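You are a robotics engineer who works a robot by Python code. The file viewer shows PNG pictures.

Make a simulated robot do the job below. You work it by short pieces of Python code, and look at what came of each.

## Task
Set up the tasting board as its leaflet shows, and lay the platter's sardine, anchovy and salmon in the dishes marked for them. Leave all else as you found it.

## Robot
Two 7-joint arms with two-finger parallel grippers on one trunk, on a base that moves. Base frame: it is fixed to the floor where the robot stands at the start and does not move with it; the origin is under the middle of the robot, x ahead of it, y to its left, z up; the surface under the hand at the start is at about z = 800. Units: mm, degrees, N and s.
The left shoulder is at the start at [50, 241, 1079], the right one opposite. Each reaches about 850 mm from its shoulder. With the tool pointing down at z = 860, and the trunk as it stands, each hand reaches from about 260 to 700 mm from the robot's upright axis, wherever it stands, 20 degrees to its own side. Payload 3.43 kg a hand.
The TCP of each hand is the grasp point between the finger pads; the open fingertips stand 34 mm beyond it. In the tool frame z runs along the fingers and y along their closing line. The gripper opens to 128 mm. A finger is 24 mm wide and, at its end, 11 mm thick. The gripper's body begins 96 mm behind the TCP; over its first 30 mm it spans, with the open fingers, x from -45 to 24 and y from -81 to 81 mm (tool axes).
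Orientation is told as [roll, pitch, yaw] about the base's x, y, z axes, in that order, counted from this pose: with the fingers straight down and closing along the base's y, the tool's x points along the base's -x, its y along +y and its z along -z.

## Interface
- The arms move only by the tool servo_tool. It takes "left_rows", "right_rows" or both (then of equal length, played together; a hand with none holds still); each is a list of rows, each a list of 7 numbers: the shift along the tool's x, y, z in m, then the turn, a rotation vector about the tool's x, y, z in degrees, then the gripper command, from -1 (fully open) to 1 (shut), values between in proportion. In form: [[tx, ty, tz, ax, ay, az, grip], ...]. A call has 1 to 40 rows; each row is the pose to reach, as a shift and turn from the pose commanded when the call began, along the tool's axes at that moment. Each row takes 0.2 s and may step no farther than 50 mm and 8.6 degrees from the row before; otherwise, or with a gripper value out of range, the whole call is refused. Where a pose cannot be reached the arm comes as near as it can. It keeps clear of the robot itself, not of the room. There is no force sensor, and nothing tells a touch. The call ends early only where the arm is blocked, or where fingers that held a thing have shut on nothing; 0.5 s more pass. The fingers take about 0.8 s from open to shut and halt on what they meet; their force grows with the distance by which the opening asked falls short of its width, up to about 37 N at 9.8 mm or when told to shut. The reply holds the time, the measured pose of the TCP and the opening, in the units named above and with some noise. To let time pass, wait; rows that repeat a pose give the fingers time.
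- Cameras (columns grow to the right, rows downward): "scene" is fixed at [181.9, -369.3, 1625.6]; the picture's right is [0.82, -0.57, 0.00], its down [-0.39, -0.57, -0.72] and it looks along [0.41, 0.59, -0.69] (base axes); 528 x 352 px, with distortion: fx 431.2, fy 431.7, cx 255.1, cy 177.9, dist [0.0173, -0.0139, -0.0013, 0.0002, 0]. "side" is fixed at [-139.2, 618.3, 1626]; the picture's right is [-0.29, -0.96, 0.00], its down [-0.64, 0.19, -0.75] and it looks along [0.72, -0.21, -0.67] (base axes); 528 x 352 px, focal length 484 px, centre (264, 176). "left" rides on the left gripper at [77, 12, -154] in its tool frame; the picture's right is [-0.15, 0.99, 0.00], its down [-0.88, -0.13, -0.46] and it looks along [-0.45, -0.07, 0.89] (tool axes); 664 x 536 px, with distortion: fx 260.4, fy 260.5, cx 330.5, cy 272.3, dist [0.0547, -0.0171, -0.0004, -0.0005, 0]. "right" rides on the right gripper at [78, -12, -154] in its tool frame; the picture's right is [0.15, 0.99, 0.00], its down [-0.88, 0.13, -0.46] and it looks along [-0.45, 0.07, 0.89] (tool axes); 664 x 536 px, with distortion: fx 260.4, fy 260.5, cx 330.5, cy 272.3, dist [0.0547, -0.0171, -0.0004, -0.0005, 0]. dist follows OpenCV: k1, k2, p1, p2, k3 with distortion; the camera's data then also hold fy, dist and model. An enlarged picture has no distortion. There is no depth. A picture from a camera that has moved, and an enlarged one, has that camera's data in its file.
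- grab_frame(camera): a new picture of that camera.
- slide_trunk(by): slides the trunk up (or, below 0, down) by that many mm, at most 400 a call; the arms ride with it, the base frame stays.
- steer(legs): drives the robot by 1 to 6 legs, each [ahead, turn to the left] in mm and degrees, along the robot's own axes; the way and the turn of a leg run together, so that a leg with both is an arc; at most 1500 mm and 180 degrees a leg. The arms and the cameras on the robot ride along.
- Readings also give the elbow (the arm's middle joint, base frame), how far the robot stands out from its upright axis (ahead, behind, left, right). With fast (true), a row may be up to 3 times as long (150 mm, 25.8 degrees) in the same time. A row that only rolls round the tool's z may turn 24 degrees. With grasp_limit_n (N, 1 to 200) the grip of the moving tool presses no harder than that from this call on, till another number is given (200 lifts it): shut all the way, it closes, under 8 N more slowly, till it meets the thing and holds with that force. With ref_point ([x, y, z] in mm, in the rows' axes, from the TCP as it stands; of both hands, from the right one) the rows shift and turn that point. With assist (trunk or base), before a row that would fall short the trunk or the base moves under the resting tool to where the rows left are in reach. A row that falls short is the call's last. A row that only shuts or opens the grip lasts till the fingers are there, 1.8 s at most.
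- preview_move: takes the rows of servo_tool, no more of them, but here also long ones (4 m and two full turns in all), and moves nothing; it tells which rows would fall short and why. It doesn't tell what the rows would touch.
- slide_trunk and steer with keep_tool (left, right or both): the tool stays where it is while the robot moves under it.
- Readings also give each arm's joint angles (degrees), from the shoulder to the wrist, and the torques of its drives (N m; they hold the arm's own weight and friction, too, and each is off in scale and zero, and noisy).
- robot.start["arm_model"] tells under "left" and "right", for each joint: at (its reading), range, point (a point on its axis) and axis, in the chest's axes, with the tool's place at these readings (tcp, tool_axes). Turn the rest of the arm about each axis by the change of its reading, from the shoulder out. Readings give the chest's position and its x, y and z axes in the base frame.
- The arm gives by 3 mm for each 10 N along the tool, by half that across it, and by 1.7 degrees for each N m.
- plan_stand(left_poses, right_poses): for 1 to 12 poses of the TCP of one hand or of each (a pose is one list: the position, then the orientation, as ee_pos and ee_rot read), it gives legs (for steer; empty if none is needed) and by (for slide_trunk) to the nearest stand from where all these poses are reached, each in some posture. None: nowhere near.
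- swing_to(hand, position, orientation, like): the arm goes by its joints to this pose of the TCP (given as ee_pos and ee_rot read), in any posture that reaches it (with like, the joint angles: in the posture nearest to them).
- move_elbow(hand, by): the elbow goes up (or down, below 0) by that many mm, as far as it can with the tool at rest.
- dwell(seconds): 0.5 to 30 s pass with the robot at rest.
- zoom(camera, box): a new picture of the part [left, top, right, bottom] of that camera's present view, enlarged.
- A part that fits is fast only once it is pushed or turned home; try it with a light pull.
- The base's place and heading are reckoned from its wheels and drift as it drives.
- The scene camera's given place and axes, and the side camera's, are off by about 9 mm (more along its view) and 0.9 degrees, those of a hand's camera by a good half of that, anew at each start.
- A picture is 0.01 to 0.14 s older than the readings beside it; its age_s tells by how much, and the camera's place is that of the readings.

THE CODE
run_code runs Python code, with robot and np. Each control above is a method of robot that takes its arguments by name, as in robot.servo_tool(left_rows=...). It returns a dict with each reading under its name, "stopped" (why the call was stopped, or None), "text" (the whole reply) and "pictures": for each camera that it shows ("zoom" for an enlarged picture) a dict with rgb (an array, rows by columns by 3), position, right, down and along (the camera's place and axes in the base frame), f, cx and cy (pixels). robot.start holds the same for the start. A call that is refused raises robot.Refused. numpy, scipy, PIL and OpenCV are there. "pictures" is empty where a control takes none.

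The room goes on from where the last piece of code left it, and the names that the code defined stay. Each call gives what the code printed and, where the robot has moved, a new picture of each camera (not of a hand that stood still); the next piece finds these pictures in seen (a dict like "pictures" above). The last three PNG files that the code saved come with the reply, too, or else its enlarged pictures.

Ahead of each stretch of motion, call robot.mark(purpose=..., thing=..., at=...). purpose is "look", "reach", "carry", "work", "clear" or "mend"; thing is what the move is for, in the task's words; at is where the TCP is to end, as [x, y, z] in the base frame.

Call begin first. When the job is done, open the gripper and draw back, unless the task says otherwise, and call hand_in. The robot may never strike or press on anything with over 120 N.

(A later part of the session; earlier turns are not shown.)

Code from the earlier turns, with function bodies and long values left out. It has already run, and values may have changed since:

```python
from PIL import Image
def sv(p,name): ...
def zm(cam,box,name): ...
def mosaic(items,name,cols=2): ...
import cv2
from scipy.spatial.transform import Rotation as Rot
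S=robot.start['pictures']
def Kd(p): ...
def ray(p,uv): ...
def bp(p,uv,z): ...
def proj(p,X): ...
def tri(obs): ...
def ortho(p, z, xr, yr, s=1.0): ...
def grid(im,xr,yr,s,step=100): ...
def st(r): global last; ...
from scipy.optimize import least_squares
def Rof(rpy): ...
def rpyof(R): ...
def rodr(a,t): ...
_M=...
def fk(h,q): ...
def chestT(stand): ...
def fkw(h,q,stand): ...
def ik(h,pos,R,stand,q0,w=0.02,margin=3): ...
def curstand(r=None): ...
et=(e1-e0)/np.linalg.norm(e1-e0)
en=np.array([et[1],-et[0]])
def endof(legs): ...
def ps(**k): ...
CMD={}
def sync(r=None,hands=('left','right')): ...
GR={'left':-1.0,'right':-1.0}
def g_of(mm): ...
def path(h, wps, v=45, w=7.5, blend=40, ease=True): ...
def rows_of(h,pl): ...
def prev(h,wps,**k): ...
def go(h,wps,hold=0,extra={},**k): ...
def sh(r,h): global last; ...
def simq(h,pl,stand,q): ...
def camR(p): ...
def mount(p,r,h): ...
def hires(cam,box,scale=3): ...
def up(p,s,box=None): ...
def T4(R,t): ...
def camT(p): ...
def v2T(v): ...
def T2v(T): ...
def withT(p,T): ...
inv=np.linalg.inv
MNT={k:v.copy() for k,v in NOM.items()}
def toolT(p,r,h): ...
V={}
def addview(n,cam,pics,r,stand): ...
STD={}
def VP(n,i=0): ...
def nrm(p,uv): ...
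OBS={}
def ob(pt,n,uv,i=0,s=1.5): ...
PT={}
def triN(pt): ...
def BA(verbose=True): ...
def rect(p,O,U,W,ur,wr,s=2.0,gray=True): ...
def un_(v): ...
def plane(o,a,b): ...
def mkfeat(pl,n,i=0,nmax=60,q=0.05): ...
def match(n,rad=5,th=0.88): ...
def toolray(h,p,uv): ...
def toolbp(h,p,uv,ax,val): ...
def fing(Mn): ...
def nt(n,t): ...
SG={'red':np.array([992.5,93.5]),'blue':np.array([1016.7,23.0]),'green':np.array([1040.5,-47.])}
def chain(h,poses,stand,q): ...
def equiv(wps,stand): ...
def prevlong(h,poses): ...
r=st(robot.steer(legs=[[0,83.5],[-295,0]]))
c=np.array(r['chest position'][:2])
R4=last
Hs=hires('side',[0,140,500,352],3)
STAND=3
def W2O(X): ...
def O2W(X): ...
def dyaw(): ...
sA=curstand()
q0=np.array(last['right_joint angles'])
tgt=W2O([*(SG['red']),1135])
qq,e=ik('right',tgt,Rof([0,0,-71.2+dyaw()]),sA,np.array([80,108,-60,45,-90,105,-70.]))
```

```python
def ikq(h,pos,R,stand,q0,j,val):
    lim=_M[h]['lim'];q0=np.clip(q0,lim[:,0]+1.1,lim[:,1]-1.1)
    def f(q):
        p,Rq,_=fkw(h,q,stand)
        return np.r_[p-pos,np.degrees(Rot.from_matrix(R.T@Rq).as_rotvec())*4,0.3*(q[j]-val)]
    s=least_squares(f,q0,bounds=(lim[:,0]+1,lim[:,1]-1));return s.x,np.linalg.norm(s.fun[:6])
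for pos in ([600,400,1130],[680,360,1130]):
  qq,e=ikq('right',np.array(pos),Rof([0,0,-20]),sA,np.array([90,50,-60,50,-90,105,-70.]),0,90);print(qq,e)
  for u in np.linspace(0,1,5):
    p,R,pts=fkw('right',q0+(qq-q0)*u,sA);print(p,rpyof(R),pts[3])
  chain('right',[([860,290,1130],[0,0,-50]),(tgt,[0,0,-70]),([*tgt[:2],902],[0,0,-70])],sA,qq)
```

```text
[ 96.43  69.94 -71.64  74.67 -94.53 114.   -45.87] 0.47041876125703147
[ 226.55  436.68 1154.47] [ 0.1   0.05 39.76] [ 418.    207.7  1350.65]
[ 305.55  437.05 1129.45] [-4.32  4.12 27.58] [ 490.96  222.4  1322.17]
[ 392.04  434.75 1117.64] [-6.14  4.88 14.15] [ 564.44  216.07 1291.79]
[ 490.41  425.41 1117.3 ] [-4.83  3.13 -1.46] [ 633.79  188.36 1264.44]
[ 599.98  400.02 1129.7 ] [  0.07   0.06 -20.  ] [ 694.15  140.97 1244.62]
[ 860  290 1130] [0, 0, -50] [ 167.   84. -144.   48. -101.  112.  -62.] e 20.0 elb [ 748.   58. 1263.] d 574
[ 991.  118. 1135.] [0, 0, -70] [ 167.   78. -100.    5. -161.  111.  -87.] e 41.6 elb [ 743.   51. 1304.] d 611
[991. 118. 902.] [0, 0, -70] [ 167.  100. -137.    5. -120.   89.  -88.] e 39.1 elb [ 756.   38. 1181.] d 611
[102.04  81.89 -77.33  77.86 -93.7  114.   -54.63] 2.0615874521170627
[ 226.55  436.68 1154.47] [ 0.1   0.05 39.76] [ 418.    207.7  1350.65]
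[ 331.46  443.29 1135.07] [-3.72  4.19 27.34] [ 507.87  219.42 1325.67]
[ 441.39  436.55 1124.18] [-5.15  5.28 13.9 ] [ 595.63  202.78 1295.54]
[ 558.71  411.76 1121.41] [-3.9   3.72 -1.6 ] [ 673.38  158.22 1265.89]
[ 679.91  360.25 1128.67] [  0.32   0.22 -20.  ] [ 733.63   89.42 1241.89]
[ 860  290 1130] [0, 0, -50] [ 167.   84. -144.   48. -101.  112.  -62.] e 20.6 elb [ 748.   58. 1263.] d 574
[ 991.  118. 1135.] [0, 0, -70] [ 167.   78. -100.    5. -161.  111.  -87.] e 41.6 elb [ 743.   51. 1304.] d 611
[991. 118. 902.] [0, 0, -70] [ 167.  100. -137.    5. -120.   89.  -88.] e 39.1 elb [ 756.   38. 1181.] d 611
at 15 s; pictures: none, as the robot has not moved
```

```python
def lean(yaw,az,deg):
    # fingers lean toward azimuth az by deg
    ax=np.array([np.sin(np.radians(az)),-np.cos(np.radians(az)),0])
    return Rot.from_rotvec(ax*np.radians(deg)).as_matrix()@Rof([0,0,yaw])
for pos,ln in (([985,125,1150],8),([980,125,1160],10)):
  Rr=lean(-69.7,20,ln)
  qq,e=ikq('right',np.array(pos),Rr,sA,np.array([90,110,-60,50,-90,105,-70.]),0,92);print(qq,e,rpyof(Rr))
  for u in np.linspace(0,1,11):
    p,R,pts=fkw('right',q0+(qq-q0)*u,sA);print(p,rpyof(R),pts[3],min((p+R@[0,y,34])[2] for y in(-75,75)))
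```

```text
[  90.44  114.62  -54.74   62.   -113.45  114.    -60.35] 0.09901020808087159 [  8.    -0.04 -69.7 ]
[ 226.55  436.68 1154.47] [ 0.1   0.05 39.76] [ 418.    207.7  1350.65] 1120.345943552917
[ 293.49  456.92 1145.19] [-0.37  3.64 31.72] [ 470.25  218.82 1334.63] 1110.7724879658101
[ 365.98  470.16 1134.89] [-0.9   6.43 23.11] [ 523.01  220.08 1316.34] 1099.9428147063477
[ 443.87  474.71 1124.26] [-1.41  8.35 13.84] [ 574.72  211.12 1297.15] 1088.801004720305
[ 526.47  468.58 1114.24] [-1.83  9.34  3.87] [ 623.73  192.02 1278.42] 1078.3455142854712
[ 612.36  449.74 1106.08] [-2.01  9.39 -6.8 ] [ 668.43  163.28 1261.46] 1069.9586452387973
[ 699.3   416.34 1101.29] [ -1.75   8.53 -18.14] [ 707.28  125.81 1247.43] 1065.409816077291
[ 784.21  367.07 1101.6 ] [ -0.84   6.88 -30.09] [ 738.85   80.94 1237.26] 1066.767164107695
[ 863.19  301.43 1108.82] [  0.98   4.66 -42.66] [ 761.92   30.3  1231.64] 1073.6593063753028
[ 931.73  220.07 1124.54] [  3.88   2.2  -55.85] [ 775.5   -24.19 1230.92] 1085.5632468209983
[ 985.    125.   1149.94] [  8.02  -0.03 -69.7 ] [ 778.91  -80.42 1235.1 ] 1105.8117626520675
[  89.91  116.02  -53.99   65.8  -112.76  114.    -58.29] 0.12710151596984973 [ 10.    -0.05 -69.7 ]
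[ 226.55  436.68 1154.47] [ 0.1   0.05 39.76] [ 418.    207.7  1350.65] 1120.345943552917
[ 293.07  455.58 1144.12] [-0.54  3.77 31.75] [ 470.96  218.94 1334.3 ] 1109.4880826041388
[ 364.76  467.74 1133.3 ] [-1.17  6.63 23.2 ] [ 524.43  220.03 1315.65] 1098.0154609277301
[ 441.69  471.58 1122.64] [-1.7   8.58 13.99] [ 576.77  210.6  1296.13] 1086.8319400387543
[ 523.32  465.19 1113.04] [-2.05  9.55  4.07] [ 626.28  190.75 1277.17] 1076.8841560870417
[ 608.39  446.5  1105.7 ] [-2.07  9.54 -6.56] [ 671.27  161.04 1260.14] 1069.5150945905475
[ 694.77  413.58 1102.13] [ -1.58   8.61 -17.87] [ 710.15  122.44 1246.22] 1066.4832064357452
[ 779.4   364.98 1104.07] [ -0.33   6.88 -29.84] [ 741.44   76.35 1236.39] 1069.8786007724439
[ 858.32  300.07 1113.33] [  1.89   4.6  -42.45] [ 763.88   24.52 1231.31] 1076.9890348138588
[ 926.88  219.42 1131.55] [  5.3    2.13 -55.73] [ 776.47  -31.02 1231.33] 1090.7996052316653
[ 980.01  125.   1159.92] [ 10.02  -0.04 -69.7 ] [ 778.55  -88.07 1236.4 ] 1113.3903956514089
at 15 s; pictures: none, as the robot has not moved
```

```python
wp=[([640,370,1185],[0,0,-15],30)]
r=prev('right',wp)
if 'every row' in r['text']:
    go('right',wp)
    q0=np.array(last['right_joint angles']);sA=curstand()
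    pos=np.array([988,122,1150.]);Rr=lean(-69.7,20,8)
    qq,e=ikq('right',pos,Rr,sA,np.array([90,110,-60,50,-90,105,-70.]),0,84);print(qq,e,rpyof(Rr))
    for u in np.linspace(0,1,11):
        p,R,pts=fkw('right',q0+(qq-q0)*u,sA);print(p,rpyof(R),pts[3],min((p+R@[0,y,34])[2] for y in(-26,26)))
    print(W2O(PT['A_tl']),W2O(PT['B_tr']))
```

```text
11 every row is in reach
right t 17.4 stop None pos [639.5, 369.2, 1185.8] rot [0.0, 0.0, -15.0] gap 29.9 err [-0.5 -0.8  0.8] 
  q [146.2, 71.1, -127.5, 74.0, -78.9, 110.3, -55.8] tau [7.18, -9.55, 5.17, -1.41, 0.19, -0.21, 0.5] elbow [715.2, 97.8, 1311.9] chest [259.1, -201.0, 1224.7]
[  84.    116.67  -54.58   61.31 -107.52  110.64  -59.84] 6.341212218870256e-14 [  8.    -0.04 -69.7 ]
[ 640.45  367.93 1185.9 ] [  0.05   0.06 -15.03] [ 713.97   96.8  1313.79] 1151.8720768396809
[ 659.51  368.44 1163.77] [ -0.87   2.67 -17.9 ] [ 723.61   93.43 1289.81] 1129.414823124395
[ 684.73  364.14 1142.8 ] [ -1.73   4.76 -21.77] [ 733.39   84.96 1268.02] 1108.1474474959773
[ 715.61  354.38 1123.77] [ -2.47   6.2  -26.49] [ 743.05   71.82 1249.27] 1088.880699557146
[ 751.35  338.6  1107.71] [ -2.96   6.92 -31.91] [ 752.3    54.57 1234.34] 1072.6728809654355
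[ 790.85  316.39 1095.92] [ -3.02   6.91 -37.83] [ 760.77   33.91 1223.87] 1060.857757384838
[ 832.69  287.68 1089.86] [ -2.5    6.24 -44.07] [ 768.07   10.65 1218.34] 1054.9655873776294
[ 875.23  252.83 1091.01] [ -1.24   5.02 -50.49] [ 773.82  -14.3  1218.08] 1056.5927131991684
[ 916.61  212.65 1100.76] [  0.9    3.43 -56.97] [ 777.6   -39.98 1223.22] 1066.4226772309262
[ 954.86  168.46 1120.21] [  3.97   1.67 -63.4 ] [ 779.03  -65.41 1233.69] 1084.5057317876528
[ 988.  122. 1150.] [  8.    -0.04 -69.7 ] [ 777.72  -89.61 1249.19] 1112.7124346393362
[ 812.03  244.11 1065.95] [ 935.71  360.51 1065.42]
at 17 s; pictures: scene, right, side
```

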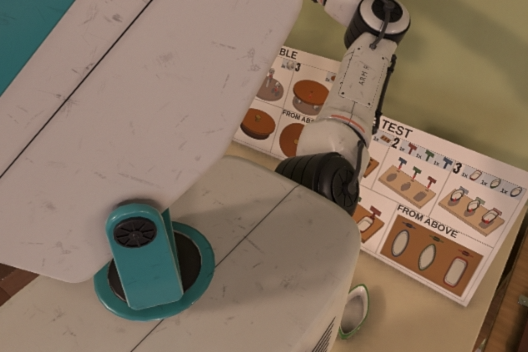

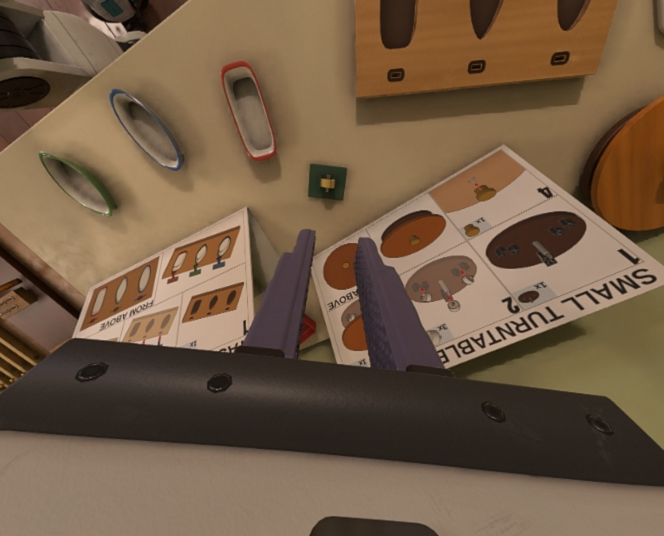

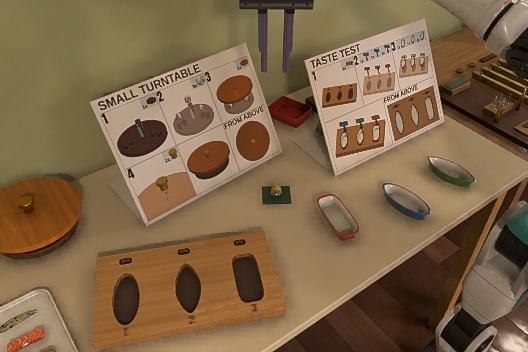

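```python
addview('r5','right',[hires('right',[0,0,664,370],3)],last,3)
print(match('r5',rad=6));BA(1)
def dleaf(X):
    X=O2W(X);out=[]
    for o,a,b in [(PT['A_bl'],PT['A_br'],PT['A_tl']),(PT['B_bl'],PT['B_br'],PT['B_tl'])]:
        O,U,W,ur,wr=plane(o,a,b);d=X-O;out.append(np.linalg.norm(d-U*np.clip(d@U,*ur)-W*np.clip(d@W,*wr)))
    return min(out)
def clear(p,R,half=26,sign=False):
    pts=[[x,y*(half+(12 if z<0 else 0)),z] for x in(-12,12) for y in(-1,1) for z in(34,0,-40,-80)]+[[x,y,-96] for x in(-45,24) for y in(-81,-40,0,40,81)]+[[95,-12,-135]]
    if sign: pts+=[[x,0,z] for x in(-29,29) for z in(8,36)]+[[0,0,70],[0,0,100]]
    return min(dleaf(p+R@x) for x in pts)
for pos,ln,q1 in (([988,122,1150.],8,84),([990,150,1170.],12,90),([995,170,1180.],12,88),([1000,150,1190.],14,88)):
    pos=np.array(pos);Rr=lean(-69.7,20,ln)
    qq,e=ikq('right',pos,Rr,sA,np.array([90,110,-60,50,-90,105,-70.]),0,q1)
    print(pos,qq,round(e,2),[round(clear(*fkw('right',q0+(qq-q0)*u,sA)[:2])) for u in np.linspace(0,1,11)])
sv(V['r5']['pics'][0],'z1.png')
```

```text
57
r5 57 0.22 [-0.4 -0.   0.2 -0.1  0.6 -0.6]
right [  71.53  -12.99 -142.89  -22.42  -19.74   79.92] sd [0.44 0.41 0.76 0.07 0.09 0.08]
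left [  83.37   10.02 -156.8   -19.98  -23.26   96.39] sd [0.53 0.58 0.83 0.12 0.1  0.09]
stand 1 [-1.54 -0.09  0.02  0.    0.    0.19]
stand 2 [ 0.  0. -0. -0. -0. -0.]
stand 3 [ 5.06 -8.67  0.01  0.01  0.01 -1.5 ]
[ 988.  122. 1150.] [  84.    116.67  -54.58   61.31 -107.52  110.64  -59.84] 0.0 [210, 190, 163, 132, 95, 55, 23, 34, 61, 87, 114]
[ 990.  150. 1170.] [  89.63  110.39  -49.56   60.69 -119.48  114.    -60.4 ] 0.03 [210, 193, 170, 142, 109, 75, 50, 55, 81, 109, 135]
[ 995.  170. 1180.] [  83.45  105.4   -40.89   54.07 -123.73  114.    -62.7 ] 0.47 [210, 195, 174, 148, 118, 88, 67, 71, 94, 124, 150]
[1000.  150. 1190.] [  84.54  108.96  -41.9    57.69 -122.68  114.    -63.02] 0.29 [210, 194, 171, 144, 112, 79, 60, 69, 97, 126, 154]
at 17 s; pictures: z1.png
```

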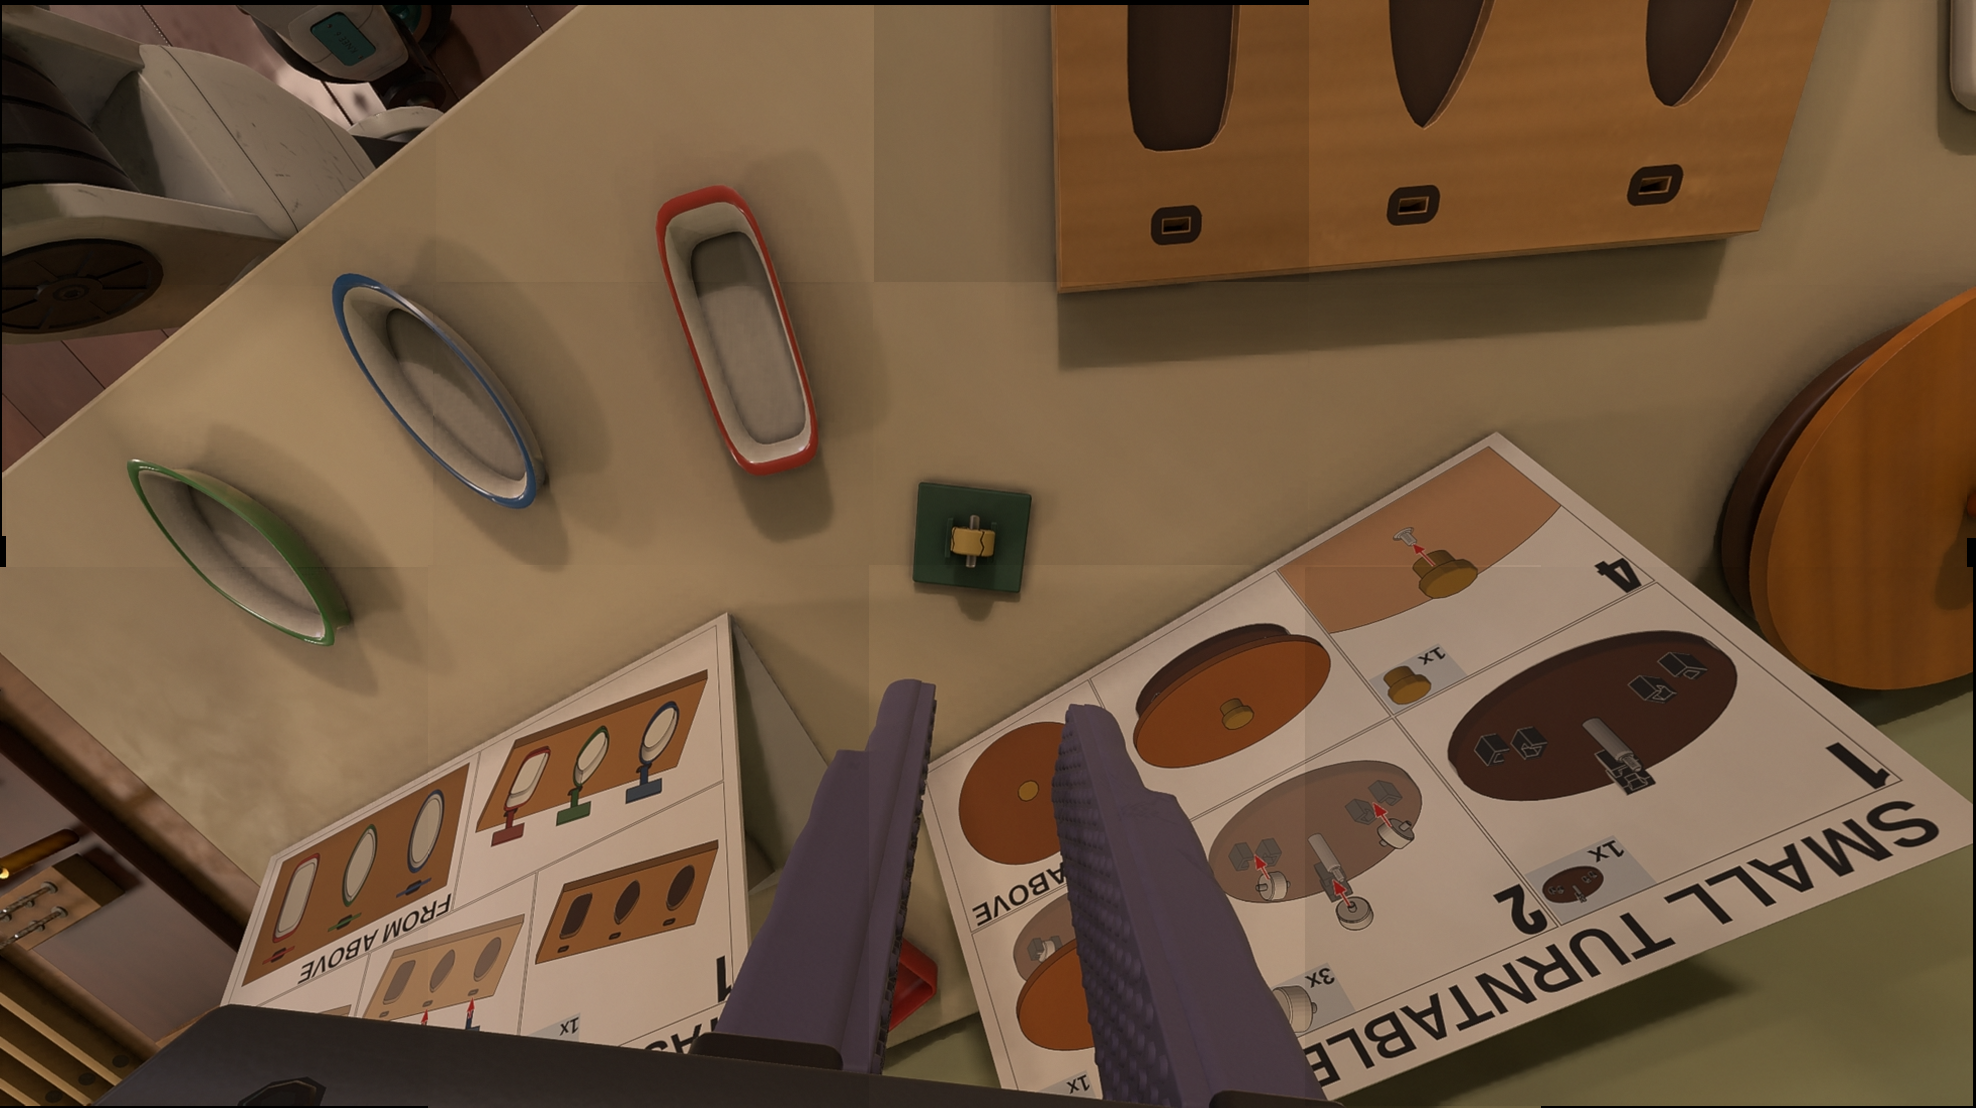

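```python
pos=np.array([992,165,1172.]);Rr=lean(-69.7,20,12)
qq,e=ikq('right',pos,Rr,sA,np.array([90,110,-60,50,-90,105,-70.]),0,82)
print(qq,e,[round(clear(*fkw('right',q0+(qq-q0)*u,sA)[:2])) for u in np.linspace(0,1,11)])
r=robot.swing_to(hand='right',position=pos.tolist(),orientation=rpyof(Rr).tolist(),like=qq.tolist())
CMD['right']=(pos,Rr);sh(r,'right')
addview('r6','right',[hires('right',[0,0,664,370],3)],last,3)
print(match('r6',rad=6));BA(1)
sv(V['r6']['pics'][0],'z1.png')
```

```text
[  82.    108.93  -45.7    57.15 -116.77  111.57  -59.89] 2.644571552543964e-13 [210, 194, 171, 144, 112, 77, 51, 57, 83, 113, 142]
right t 20.4 stop None pos [992.2, 164.5, 1172.6] rot [11.8, 0.0, -70.0] gap 29.9 err [ 0.2 -0.5  0.6] 
  q [77.4, 110.3, -45.0, 56.5, -112.9, 109.8, -59.2] tau [-1.65, 3.68, 4.4, 0.6, 0.04, -0.28, 0.43] elbow [773.1, -53.4, 1256.7] chest [259.2, -201.0, 1224.8]
0
r6 0 None [ 0. -0.  0.  0. -0. -0.]
right [  71.53  -12.99 -142.89  -22.42  -19.74   79.92] sd [0.44 0.41 0.76 0.07 0.09 0.08]
left [  83.37   10.02 -156.8   -19.98  -23.26   96.39] sd [0.53 0.58 0.83 0.12 0.1  0.09]
stand 1 [-1.54 -0.09  0.02  0.    0.    0.19]
stand 2 [ 0.  0. -0. -0. -0. -0.]
stand 3 [ 5.06 -8.67  0.01  0.01  0.01 -1.5 ]
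at 20 s; pictures: scene, right, side, z1.png
```

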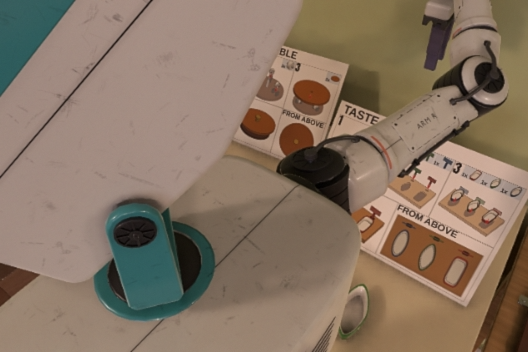

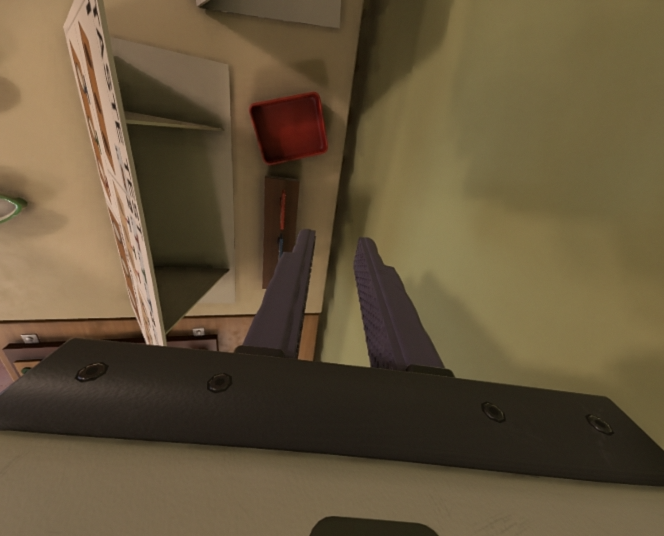

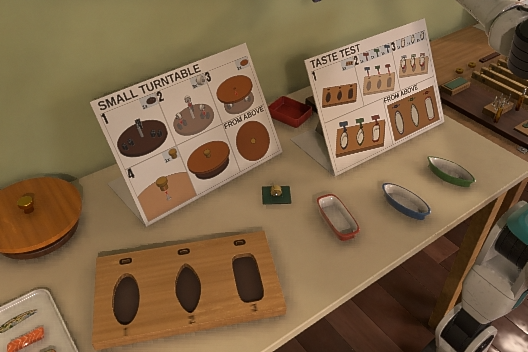

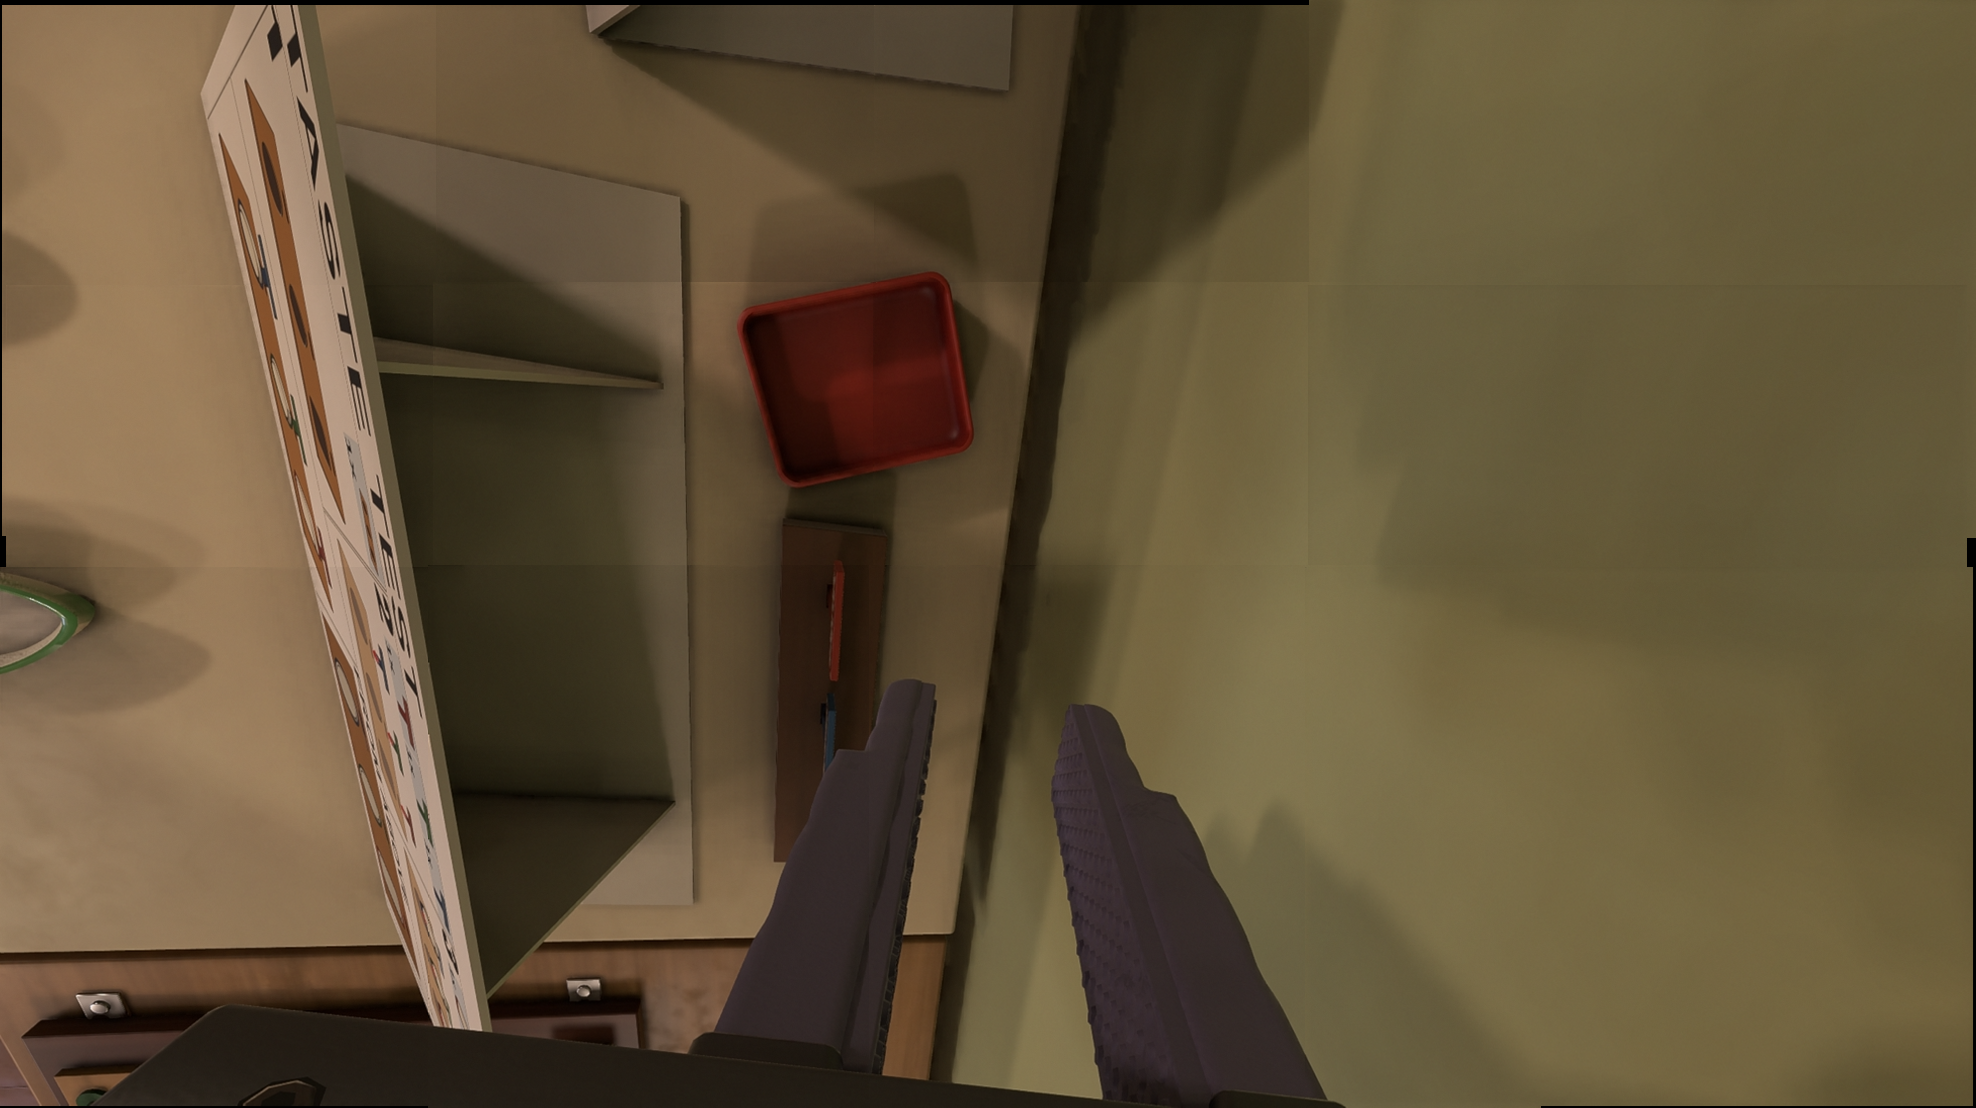

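```python
z=zm('right',[228,165,338,275],'z1.png');V['r6']['pics'].append(z)
p=VP('r6')
print(proj(p,[PT['A_bl'],PT['B_br']]),'obs (201,95),(590,32)')
print('sign pred',proj(VP('r6',1),[[*(SG[c]+s*28.5*et),894.5] for c in('red','blue') for s in(1,-1)]))
print('rail end',toolbp('right',p,(222,1005),2,-96),toolbp('right',p,(1970,1250),2,-96))
print('leaf top back edge n',[en@bp(p,uv,1064)[:2] for uv in[(312,8),(400,490),(491,1030)]])
print('table back n',[en@bp(p,uv,799)[:2] for uv in[(1079,8),(1010,520),(952,932)]])
SY=-71.2
g=W2O([*SG['red'],902])
prev('right',[([*g[:2],1080],[0,0,SY+dyaw()],None),([*g[:2],965],None,None),(g,None,None),([*g[:2],1000],None,None),(W2O([930,185,1075]),None,None),(W2O([790,355,1075]),[0,0,-80],None),(W2O([560,460,990]),[0,0,-92.5],None),(W2O([511,470,930]),None,None)])
```

```text
[[203.41  95.7 ]
 [592.88  33.56]] obs (201,95),(590,32)
sign pred [[331.28 132.52]
 [320.92 306.95]
 [319.02 356.46]
 [310.12 505.23]]
rail end [ 22.38 -64.64 -96.  ] [ 15.79  87.02 -96.  ]
leaf top back edge n [np.float64(848.7152648942974), np.float64(848.9527274933736), np.float64(846.9664554275283)]
table back n [np.float64(1075.033001439582), np.float64(1079.6309187626039), np.float64(1083.7329222896942)]
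26 every row is in reach
at 20 s; pictures: scene, side, z1.png
```

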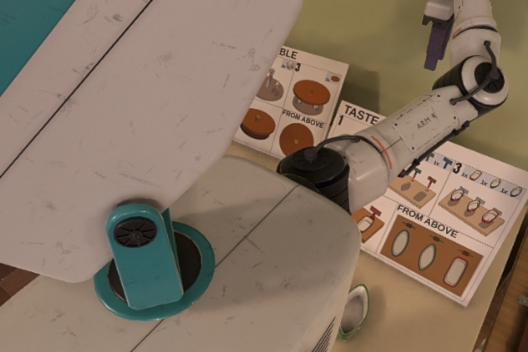

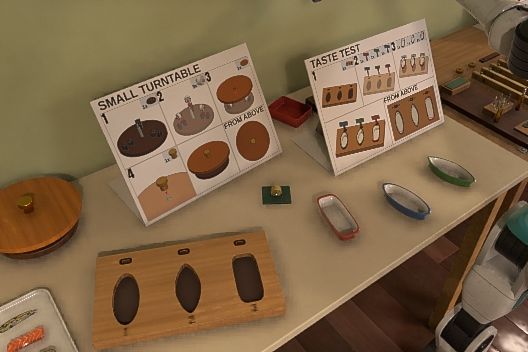

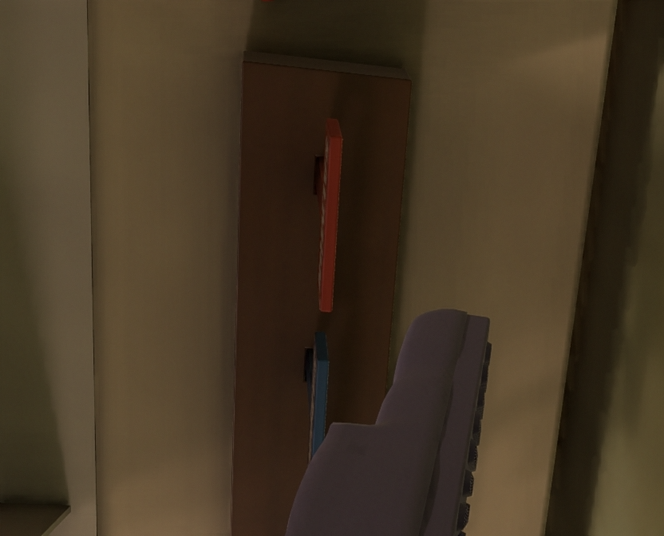

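```python
a=VP('r3',1);b=VP('r6',1)
A_,e1_=tri([(a,(491,145)),(b,(336,138))]);B_,e2_=tri([(a,(390,250)),(b,(326,311))])
print(A_,e1_,B_,e2_,np.linalg.norm(A_-B_),np.degrees(np.arctan2(*(B_-A_)[1::-1])))
zt=(A_[2]+B_[2])/2
c=(bp(b,(336,138),zt)+bp(b,(326,311),zt))/2;print(c)
g=W2O([*c[:2],902])
r=go('right',[([*g[:2],1080],[0,0,SY+dyaw()],None),([*g[:2],950],None,None)],v=35)
def look(n,box,scale,h='right',save='z1.png'):
    addview(n,h,[hires(h,box,scale)],last,STAND)
    if save: sv(V[n]['pics'][0],save)
    return VP(n)
p=look('r7',[270,150,400,340],4)
```

```text
[985.59 119.75 892.49] [0.5602692416468484, 0.5602692416468908] [1004.67   64.29  888.68] [0.24579442050976405, 0.24579442050970987] 58.773199818198286 -71.02420959017854
[995.08  91.73 890.59]
right t 22.6 stop None pos [992.6, 116.4, 949.1] rot [0.0, 0.0, -69.6] gap 29.9 err [ 0.19  0.5  -0.9 ] 
  q [92.3, 117.6, -98.7, 55.6, -87.2, 83.9, -62.4] tau [-2.7, 0.31, 4.9, -0.77, 0.22, -0.24, 0.48] elbow [778.4, -91.8, 1214.9] chest [259.3, -201.1, 1225.0]
at 23 s; pictures: scene, right, side, z1.png
```

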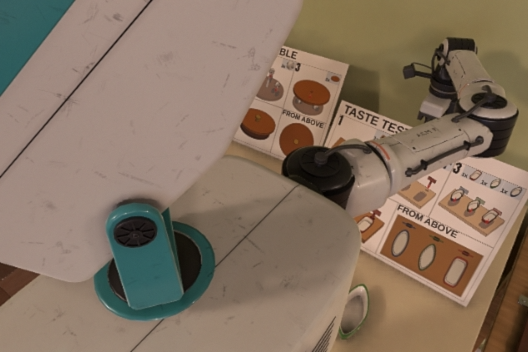

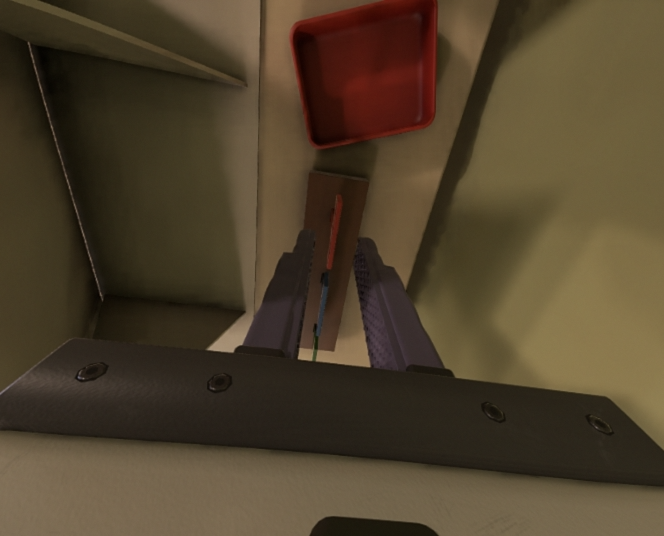

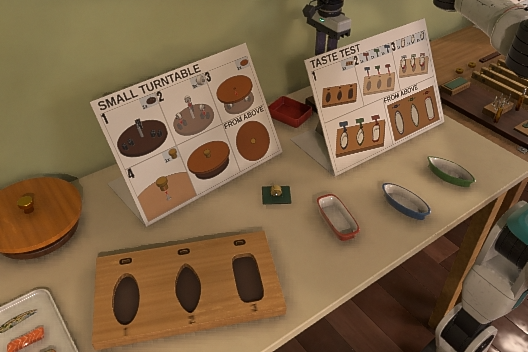

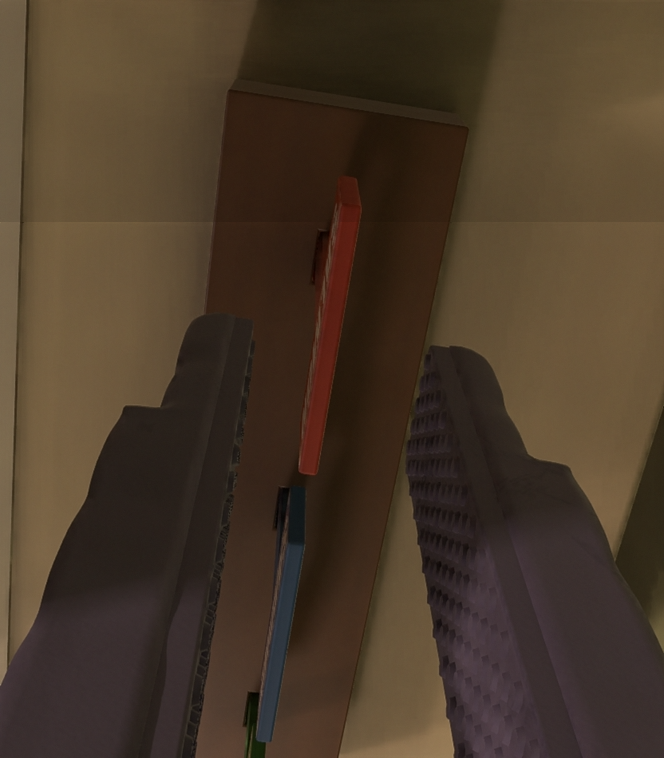

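```python
ob('sr_a','r3',(491,145),1);ob('sr_a','r6',(336,138),1);ob('sr_a','r7',(350,207));ob('sr_a','l2',(210,393),1,3)
ob('sr_b','r3',(390,250),1);ob('sr_b','r6',(326,311),1);ob('sr_b','r7',(308.5,474))
ob('sb_a','r3',(365,285),1);ob('sb_a','r6',(322,361),1);ob('sb_a','r7',(296,544))
ob('sb_b','r3',(275.5,379),1);ob('sb_b','r7',(264.5,741))
ob('rk','r3',(533,77),1);ob('rk','r6',(411,81),1);ob('rk','r7',(469,127));ob('rk','l2',(437,265),1,3)
ob('A_bl','r6',(201,95));ob('B_br','r6',(590,32))
BA(2)
for k in['sr_a','sr_b','sb_a','sb_b','rk']: print(k,PT[k])
def toolW(n): return V[n]['T']@inv(MNT[V[n]['cam']])
def intool(n,X): return (inv(toolW(n))@np.r_[X,1])[:3]
p=VP('r7')
print(intool('r7',PT['sr_a']),intool('r7',PT['sr_b']))
print('bottom of head',toolbp('right',p,(348,177),0,intool('r7',PT['sr_a'])[0]),'thick',toolbp('right',p,(339,206),2,58)-toolbp('right',p,(361,208),2,58))
print('pads',toolbp('right',p,(253,321),2,34),toolbp('right',p,(430,346),2,34))
```

```text
r6 6 0.35 [ 0.2  0.2  0.4 -0.3  0.  -0.1]
r7 5 0.46 [ 0.  -0.3  0.2  0.1 -0.1  0.1]
right [  71.63  -13.09 -142.81  -22.45  -19.76   79.93] sd [0.42 0.39 0.74 0.06 0.07 0.07]
left [  83.42   10.01 -156.81  -20.    -23.27   96.4 ] sd [0.5  0.57 0.83 0.12 0.09 0.09]
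stand 1 [-1.56 -0.06  0.01 -0.   -0.    0.19]
stand 2 [ 0.  0. -0. -0. -0. -0.]
stand 3 [ 4.97 -8.58 -0.03  0.01  0.01 -1.49]
sr_a [985.4  119.72 893.51]
sr_b [1004.85   64.36  889.14]
sb_a [1009.51   49.31  893.29]
sb_b [1028.99   -6.6   889.99]
rk [1010.63  137.2   825.4 ]
[29.08 -0.81 55.6 ] [-29.6   -0.39  59.94]
bottom of head [29.08 -0.6  83.7 ] thick [-0.24 -4.19  0.  ]
pads [ 11.57 -15.92  34.  ] [11.57 15.77 34.  ]
at 23 s; pictures: none, as the robot has not moved
```

```python
print([toolbp('right',p,uv,2,124) for uv in[(319,231),(309,282),(279,487),(273,529),(247,692),(243,726)]])
print([toolbp('right',p,uv,2,57.5) for uv in[(350,207),(308.5,474),(296,544),(264.5,741)]])
p0,Rc=CMD['right']
g=p0+Rc@[0,-0.6,0];g[2]=901
r=go('right',[(g,None,22)],v=25)
r=go('right',[(None,None,0)],hold=1)
p=look('r8',[270,190,400,320],4)
```

```text
[array([  7.17,  -3.54, 124.  ]), array([ -6.36,  -4.16, 124.  ]), array([-67.23,  -4.09, 124.  ]), array([-81.26,  -4.03, 124.  ]), array([-142.02,   -4.64,  124.  ]), array([-156.03,   -4.32,  124.  ])]
[array([28.59, -0.78, 57.5 ]), array([-28.58,  -0.49,  57.5 ]), array([-46.2 ,  -0.75,  57.5 ]), array([-103.21,   -0.72,   57.5 ])]
right t 23.5 stop None pos [991.6, 115.4, 901.4] rot [0.1, 0.0, -69.6] gap 22.2 err [-0.24 -0.29  0.4 ] 
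  q [96.9, 116.5, -110.1, 53.5, -84.1, 76.9, -63.5] tau [-3.12, -1.02, 4.89, -1.18, 0.15, -0.13, 0.51] elbow [778.0, -83.1, 1204.7] chest [259.1, -201.2, 1225.0]
right t 24.5 stop None pos [991.7, 115.4, 901.4] rot [0.1, 0.0, -69.6] gap 2.7 err [-0.14 -0.29  0.4 ] 
  q [96.9, 116.5, -110.1, 53.5, -84.1, 76.9, -63.4] tau [-2.68, -1.78, 4.61, -1.32, 0.25, -0.14, 0.46] elbow [778.0, -83.1, 1204.7] chest [259.2, -201.1, 1225.0]
at 25 s; pictures: scene, right, side, z1.png
```

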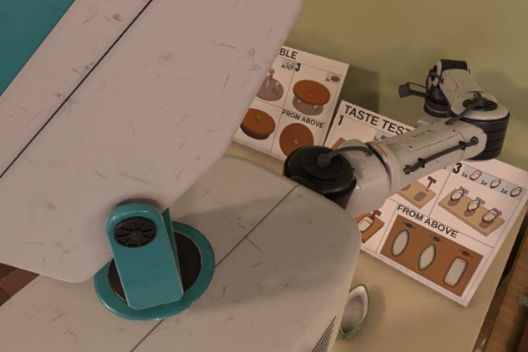

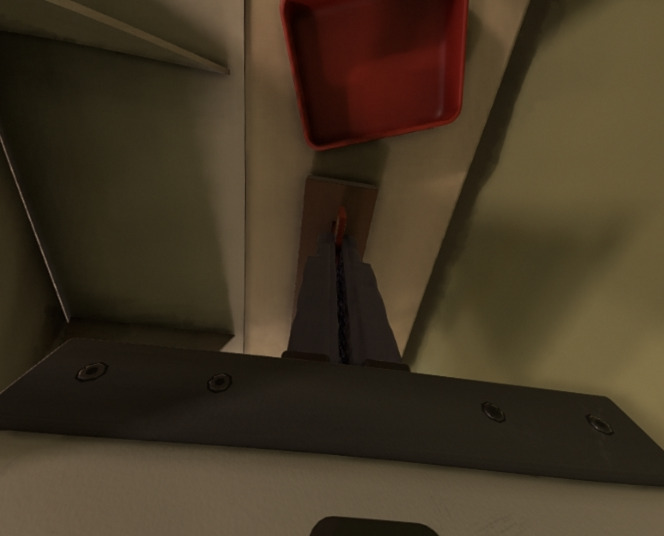

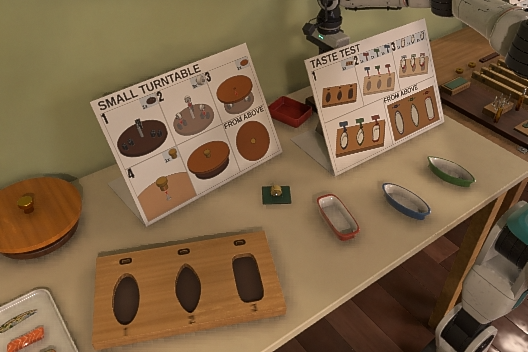

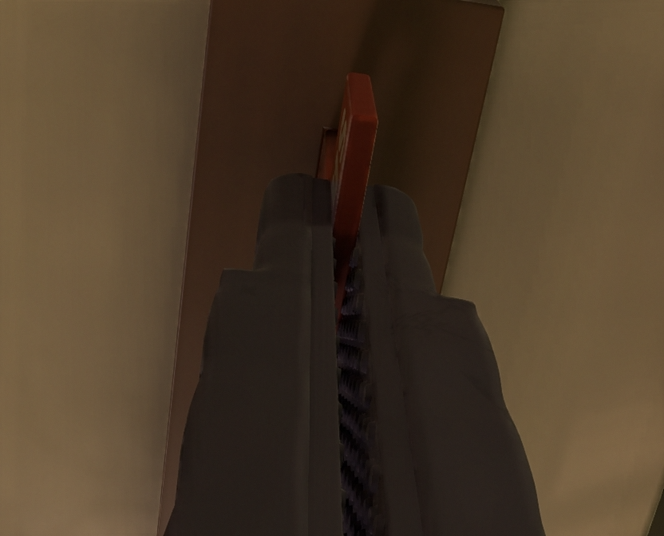

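```python
s3=W2O(PT['s3'])
robot.mark(purpose='carry',thing='red SALMON sign',at=[float(s3[0]),float(s3[1]),902])
g=CMD['right'][0]
r=go('right',[([*g[:2],935],None,None),([*g[:2],1000],None,None)],v=22)
p=look('r9',[270,170,400,300],4)
BY=np.degrees(np.arctan2(*(PT['s3']-PT['s1'])[1::-1]));print(BY)
wp=[(W2O([985,110,1075]),None,None),(W2O([862,275,1085]),[0,0,-68],None),(W2O([720,390,1075]),[0,0,-80],None),([*s3[:2],1000],[0,0,BY+dyaw()],None),([*s3[:2],950],None,None)]
print([round(clear(a,b,13,True)) for a,b,_ in path('right',wp,v=38)])
prev('right',wp,v=38)
```

```text
right t 26.2 stop None pos [993.1, 113.7, 999.8] rot [0.0, 0.0, -69.6] gap 2.7 err [ 1.26 -1.99 -0.2 ] 
  q [87.8, 118.6, -88.5, 56.8, -88.9, 90.2, -62.1] tau [-3.1, 1.04, 4.94, -0.88, 0.26, -0.12, 0.48] elbow [778.3, -96.6, 1233.7] chest [258.8, -200.2, 1230.5]
-94.13206235422712
[65, 88, 104, 97, 85, 74, 63, 53, 53, 62, 83, 96, 110, 124, 139, 155, 170, 185, 201, 207, 200, 196]
22 every row is in reach
at 26 s; pictures: scene, right, side, z1.png
```

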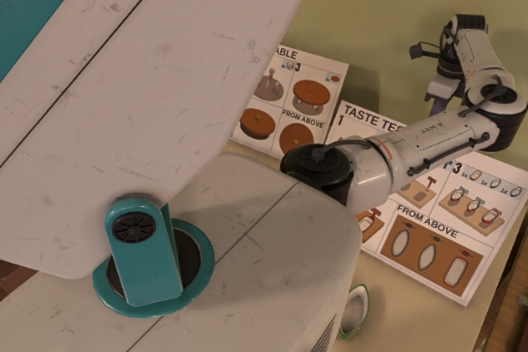

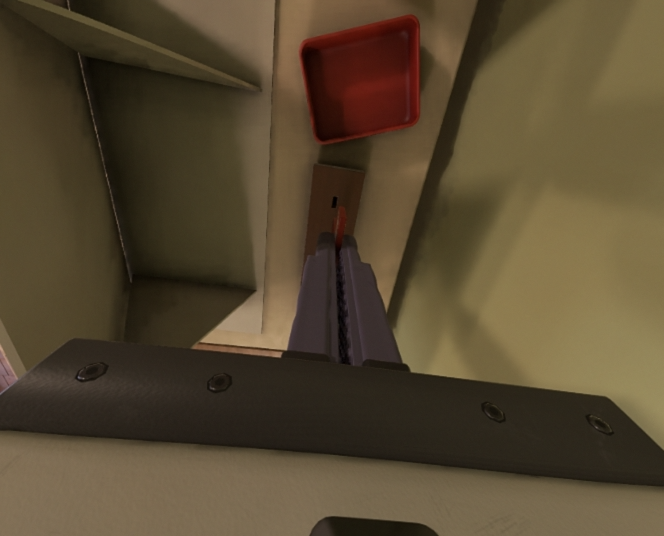

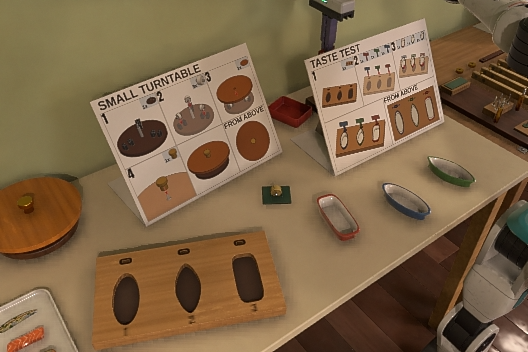

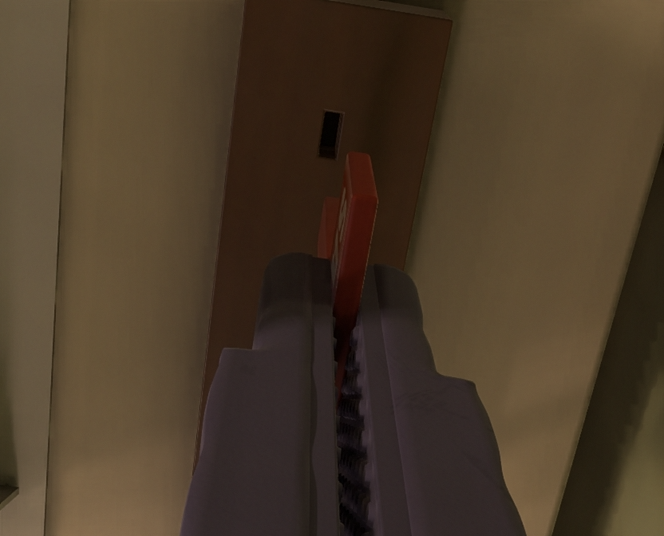

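```python
wp[-1]=([*s3[:2],945],None,None)
r=go('right',wp,v=38)
p=look('r10',[280,160,390,250],6)
def zat(cam,X,name,w=88):
    u,v=proj(withT(S[cam],V[cam]['T']),X)[0];h=w*2/3
    x0=int(np.clip(u-w/2,0,528-w));y0=int(np.clip(v-h/2,0,352-h))
    z=robot.zoom(camera=cam,box=[x0,y0,int(x0+w),int(y0+h)])['pictures']['zoom']
    if name: sv(z,name)
    return withT(z,V[cam]['T'])
zs=zat('side',PT['s3']+[0,0,45],'z2.png',70)
print(proj(p,PT['s3']),proj(zs,PT['s3']))
```

```text
right t 31.2 stop None pos [500.8, 480.4, 943.5] rot [-0.1, 0.1, -92.5] gap 2.7 err [ 1.36 -0.82 -1.5 ] 
  q [70.1, 49.6, -62.0, 57.7, -107.4, 93.3, 27.2] tau [13.35, 3.41, 4.84, 0.93, 0.2, -0.07, 0.45] elbow [608.0, 197.0, 1168.8] chest [257.9, -200.3, 1230.8]
[[321.5  340.77]] [[276.21 291.16]]
at 31 s; pictures: scene, right, side, z1.png, z2.png
```

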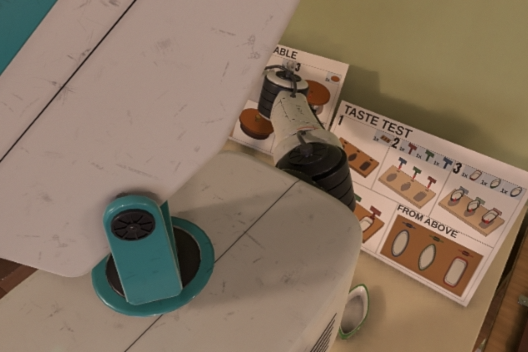

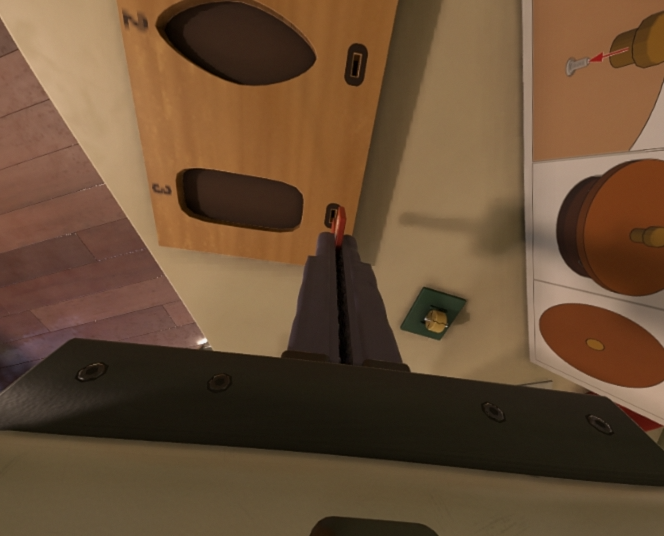

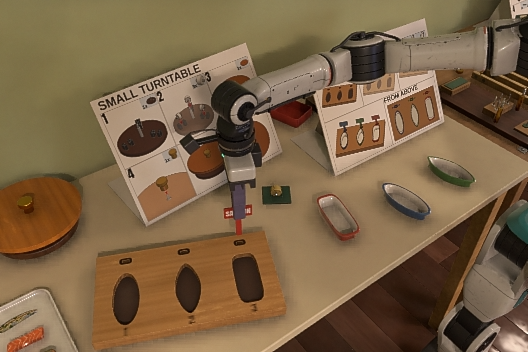

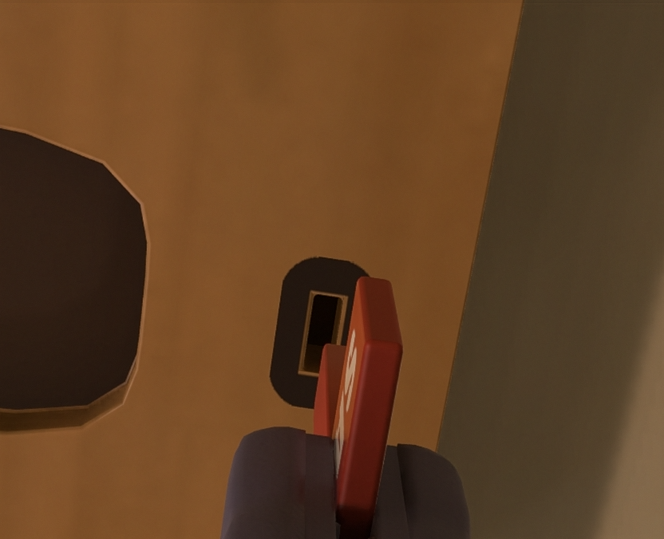

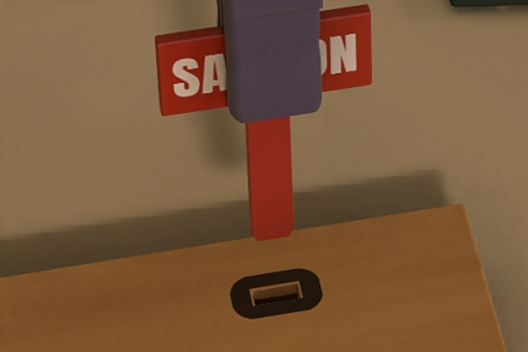

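```python
def crop(p,box,s):
    im=np.asarray(p['rgb']).astype('uint8')
    M=np.array([[s,0,-box[0]*s],[0,s,-box[1]*s]],float)
    q=dict(p);q.update(rgb=cv2.warpAffine(im,M,(int((box[2]-box[0])*s),int((box[3]-box[1])*s)),flags=cv2.INTER_CUBIC),f=p['f']*s,cx=(p['cx']-box[0])*s,cy=(p['cy']-box[1])*s);return q
def side2(ps,name,gain=1.0):
    H=max(q['rgb'].shape[0] for q in ps)
    im=np.hstack([np.pad(q['rgb'],((0,H-q['rgb'].shape[0]),(0,0),(0,0))) for q in ps])
    Image.fromarray(np.clip(im*gain,0,255).astype('uint8')).save(name)
tip,e=tri([(p,(324,345)),(zs,(256,241))]);print('tip',intool('r10',tip),e,tip)
for a,b in [((311,291),(252,307)),((348,296),(249,288)),((299,373),(303,299))]:
    X,e=tri([(p,a),(zs,b)]);print('slot',intool('r10',X),e,X)
def bptool(n,q,uv,ax,val):
    o,v=ray(q,uv);T=inv(toolW(n));o=(T@np.r_[o,1])[:3];v=T[:3,:3]@v;return o+v*(val-o[ax])/v[ax]
for uv in [(256,241),(290,237),(251,231),(295,226),(246,125),(290,119),(156,37),(369,5),(162,116),(372,84)]: print(uv,bptool('r10',zs,uv,1,-2))
side2([crop(p,[270,260,390,400],4),crop(zs,[216,190,336,330],4)],'z1.png',1.5)
```

```text
tip [ 5.74 -1.99 93.95] [0.2729052143111864, 0.27290521431132747] [511.64 475.36 849.71]
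slot [  7.87  -4.41 118.81] [0.03829321001225202, 0.038293210012312735] [509.33 477.75 824.86]
slot [  7.87   1.85 117.89] [0.32771225822982253, 0.3277122582298981] [515.57 477.31 825.77]
slot [ -6.7   -4.34 119.16] [0.25968094057282565, 0.25968094057253416] [508.38 463.2  824.46]
(256, 241) [ 5.49 -2.   93.82]
(290, 237) [-4.2  -2.   94.43]
(251, 231) [ 6.77 -2.   89.31]
(295, 226) [-5.73 -2.   90.17]
(246, 125) [ 6.79 -2.   46.14]
(290, 119) [-5.36 -2.   46.47]
(156, 37) [29.62 -2.    7.27]
(369, 5) [-27.72  -2.     7.3 ]
(162, 116) [29.47 -2.   37.57]
(372, 84) [-28.25  -2.    37.72]
at 31 s; pictures: z1.png
```

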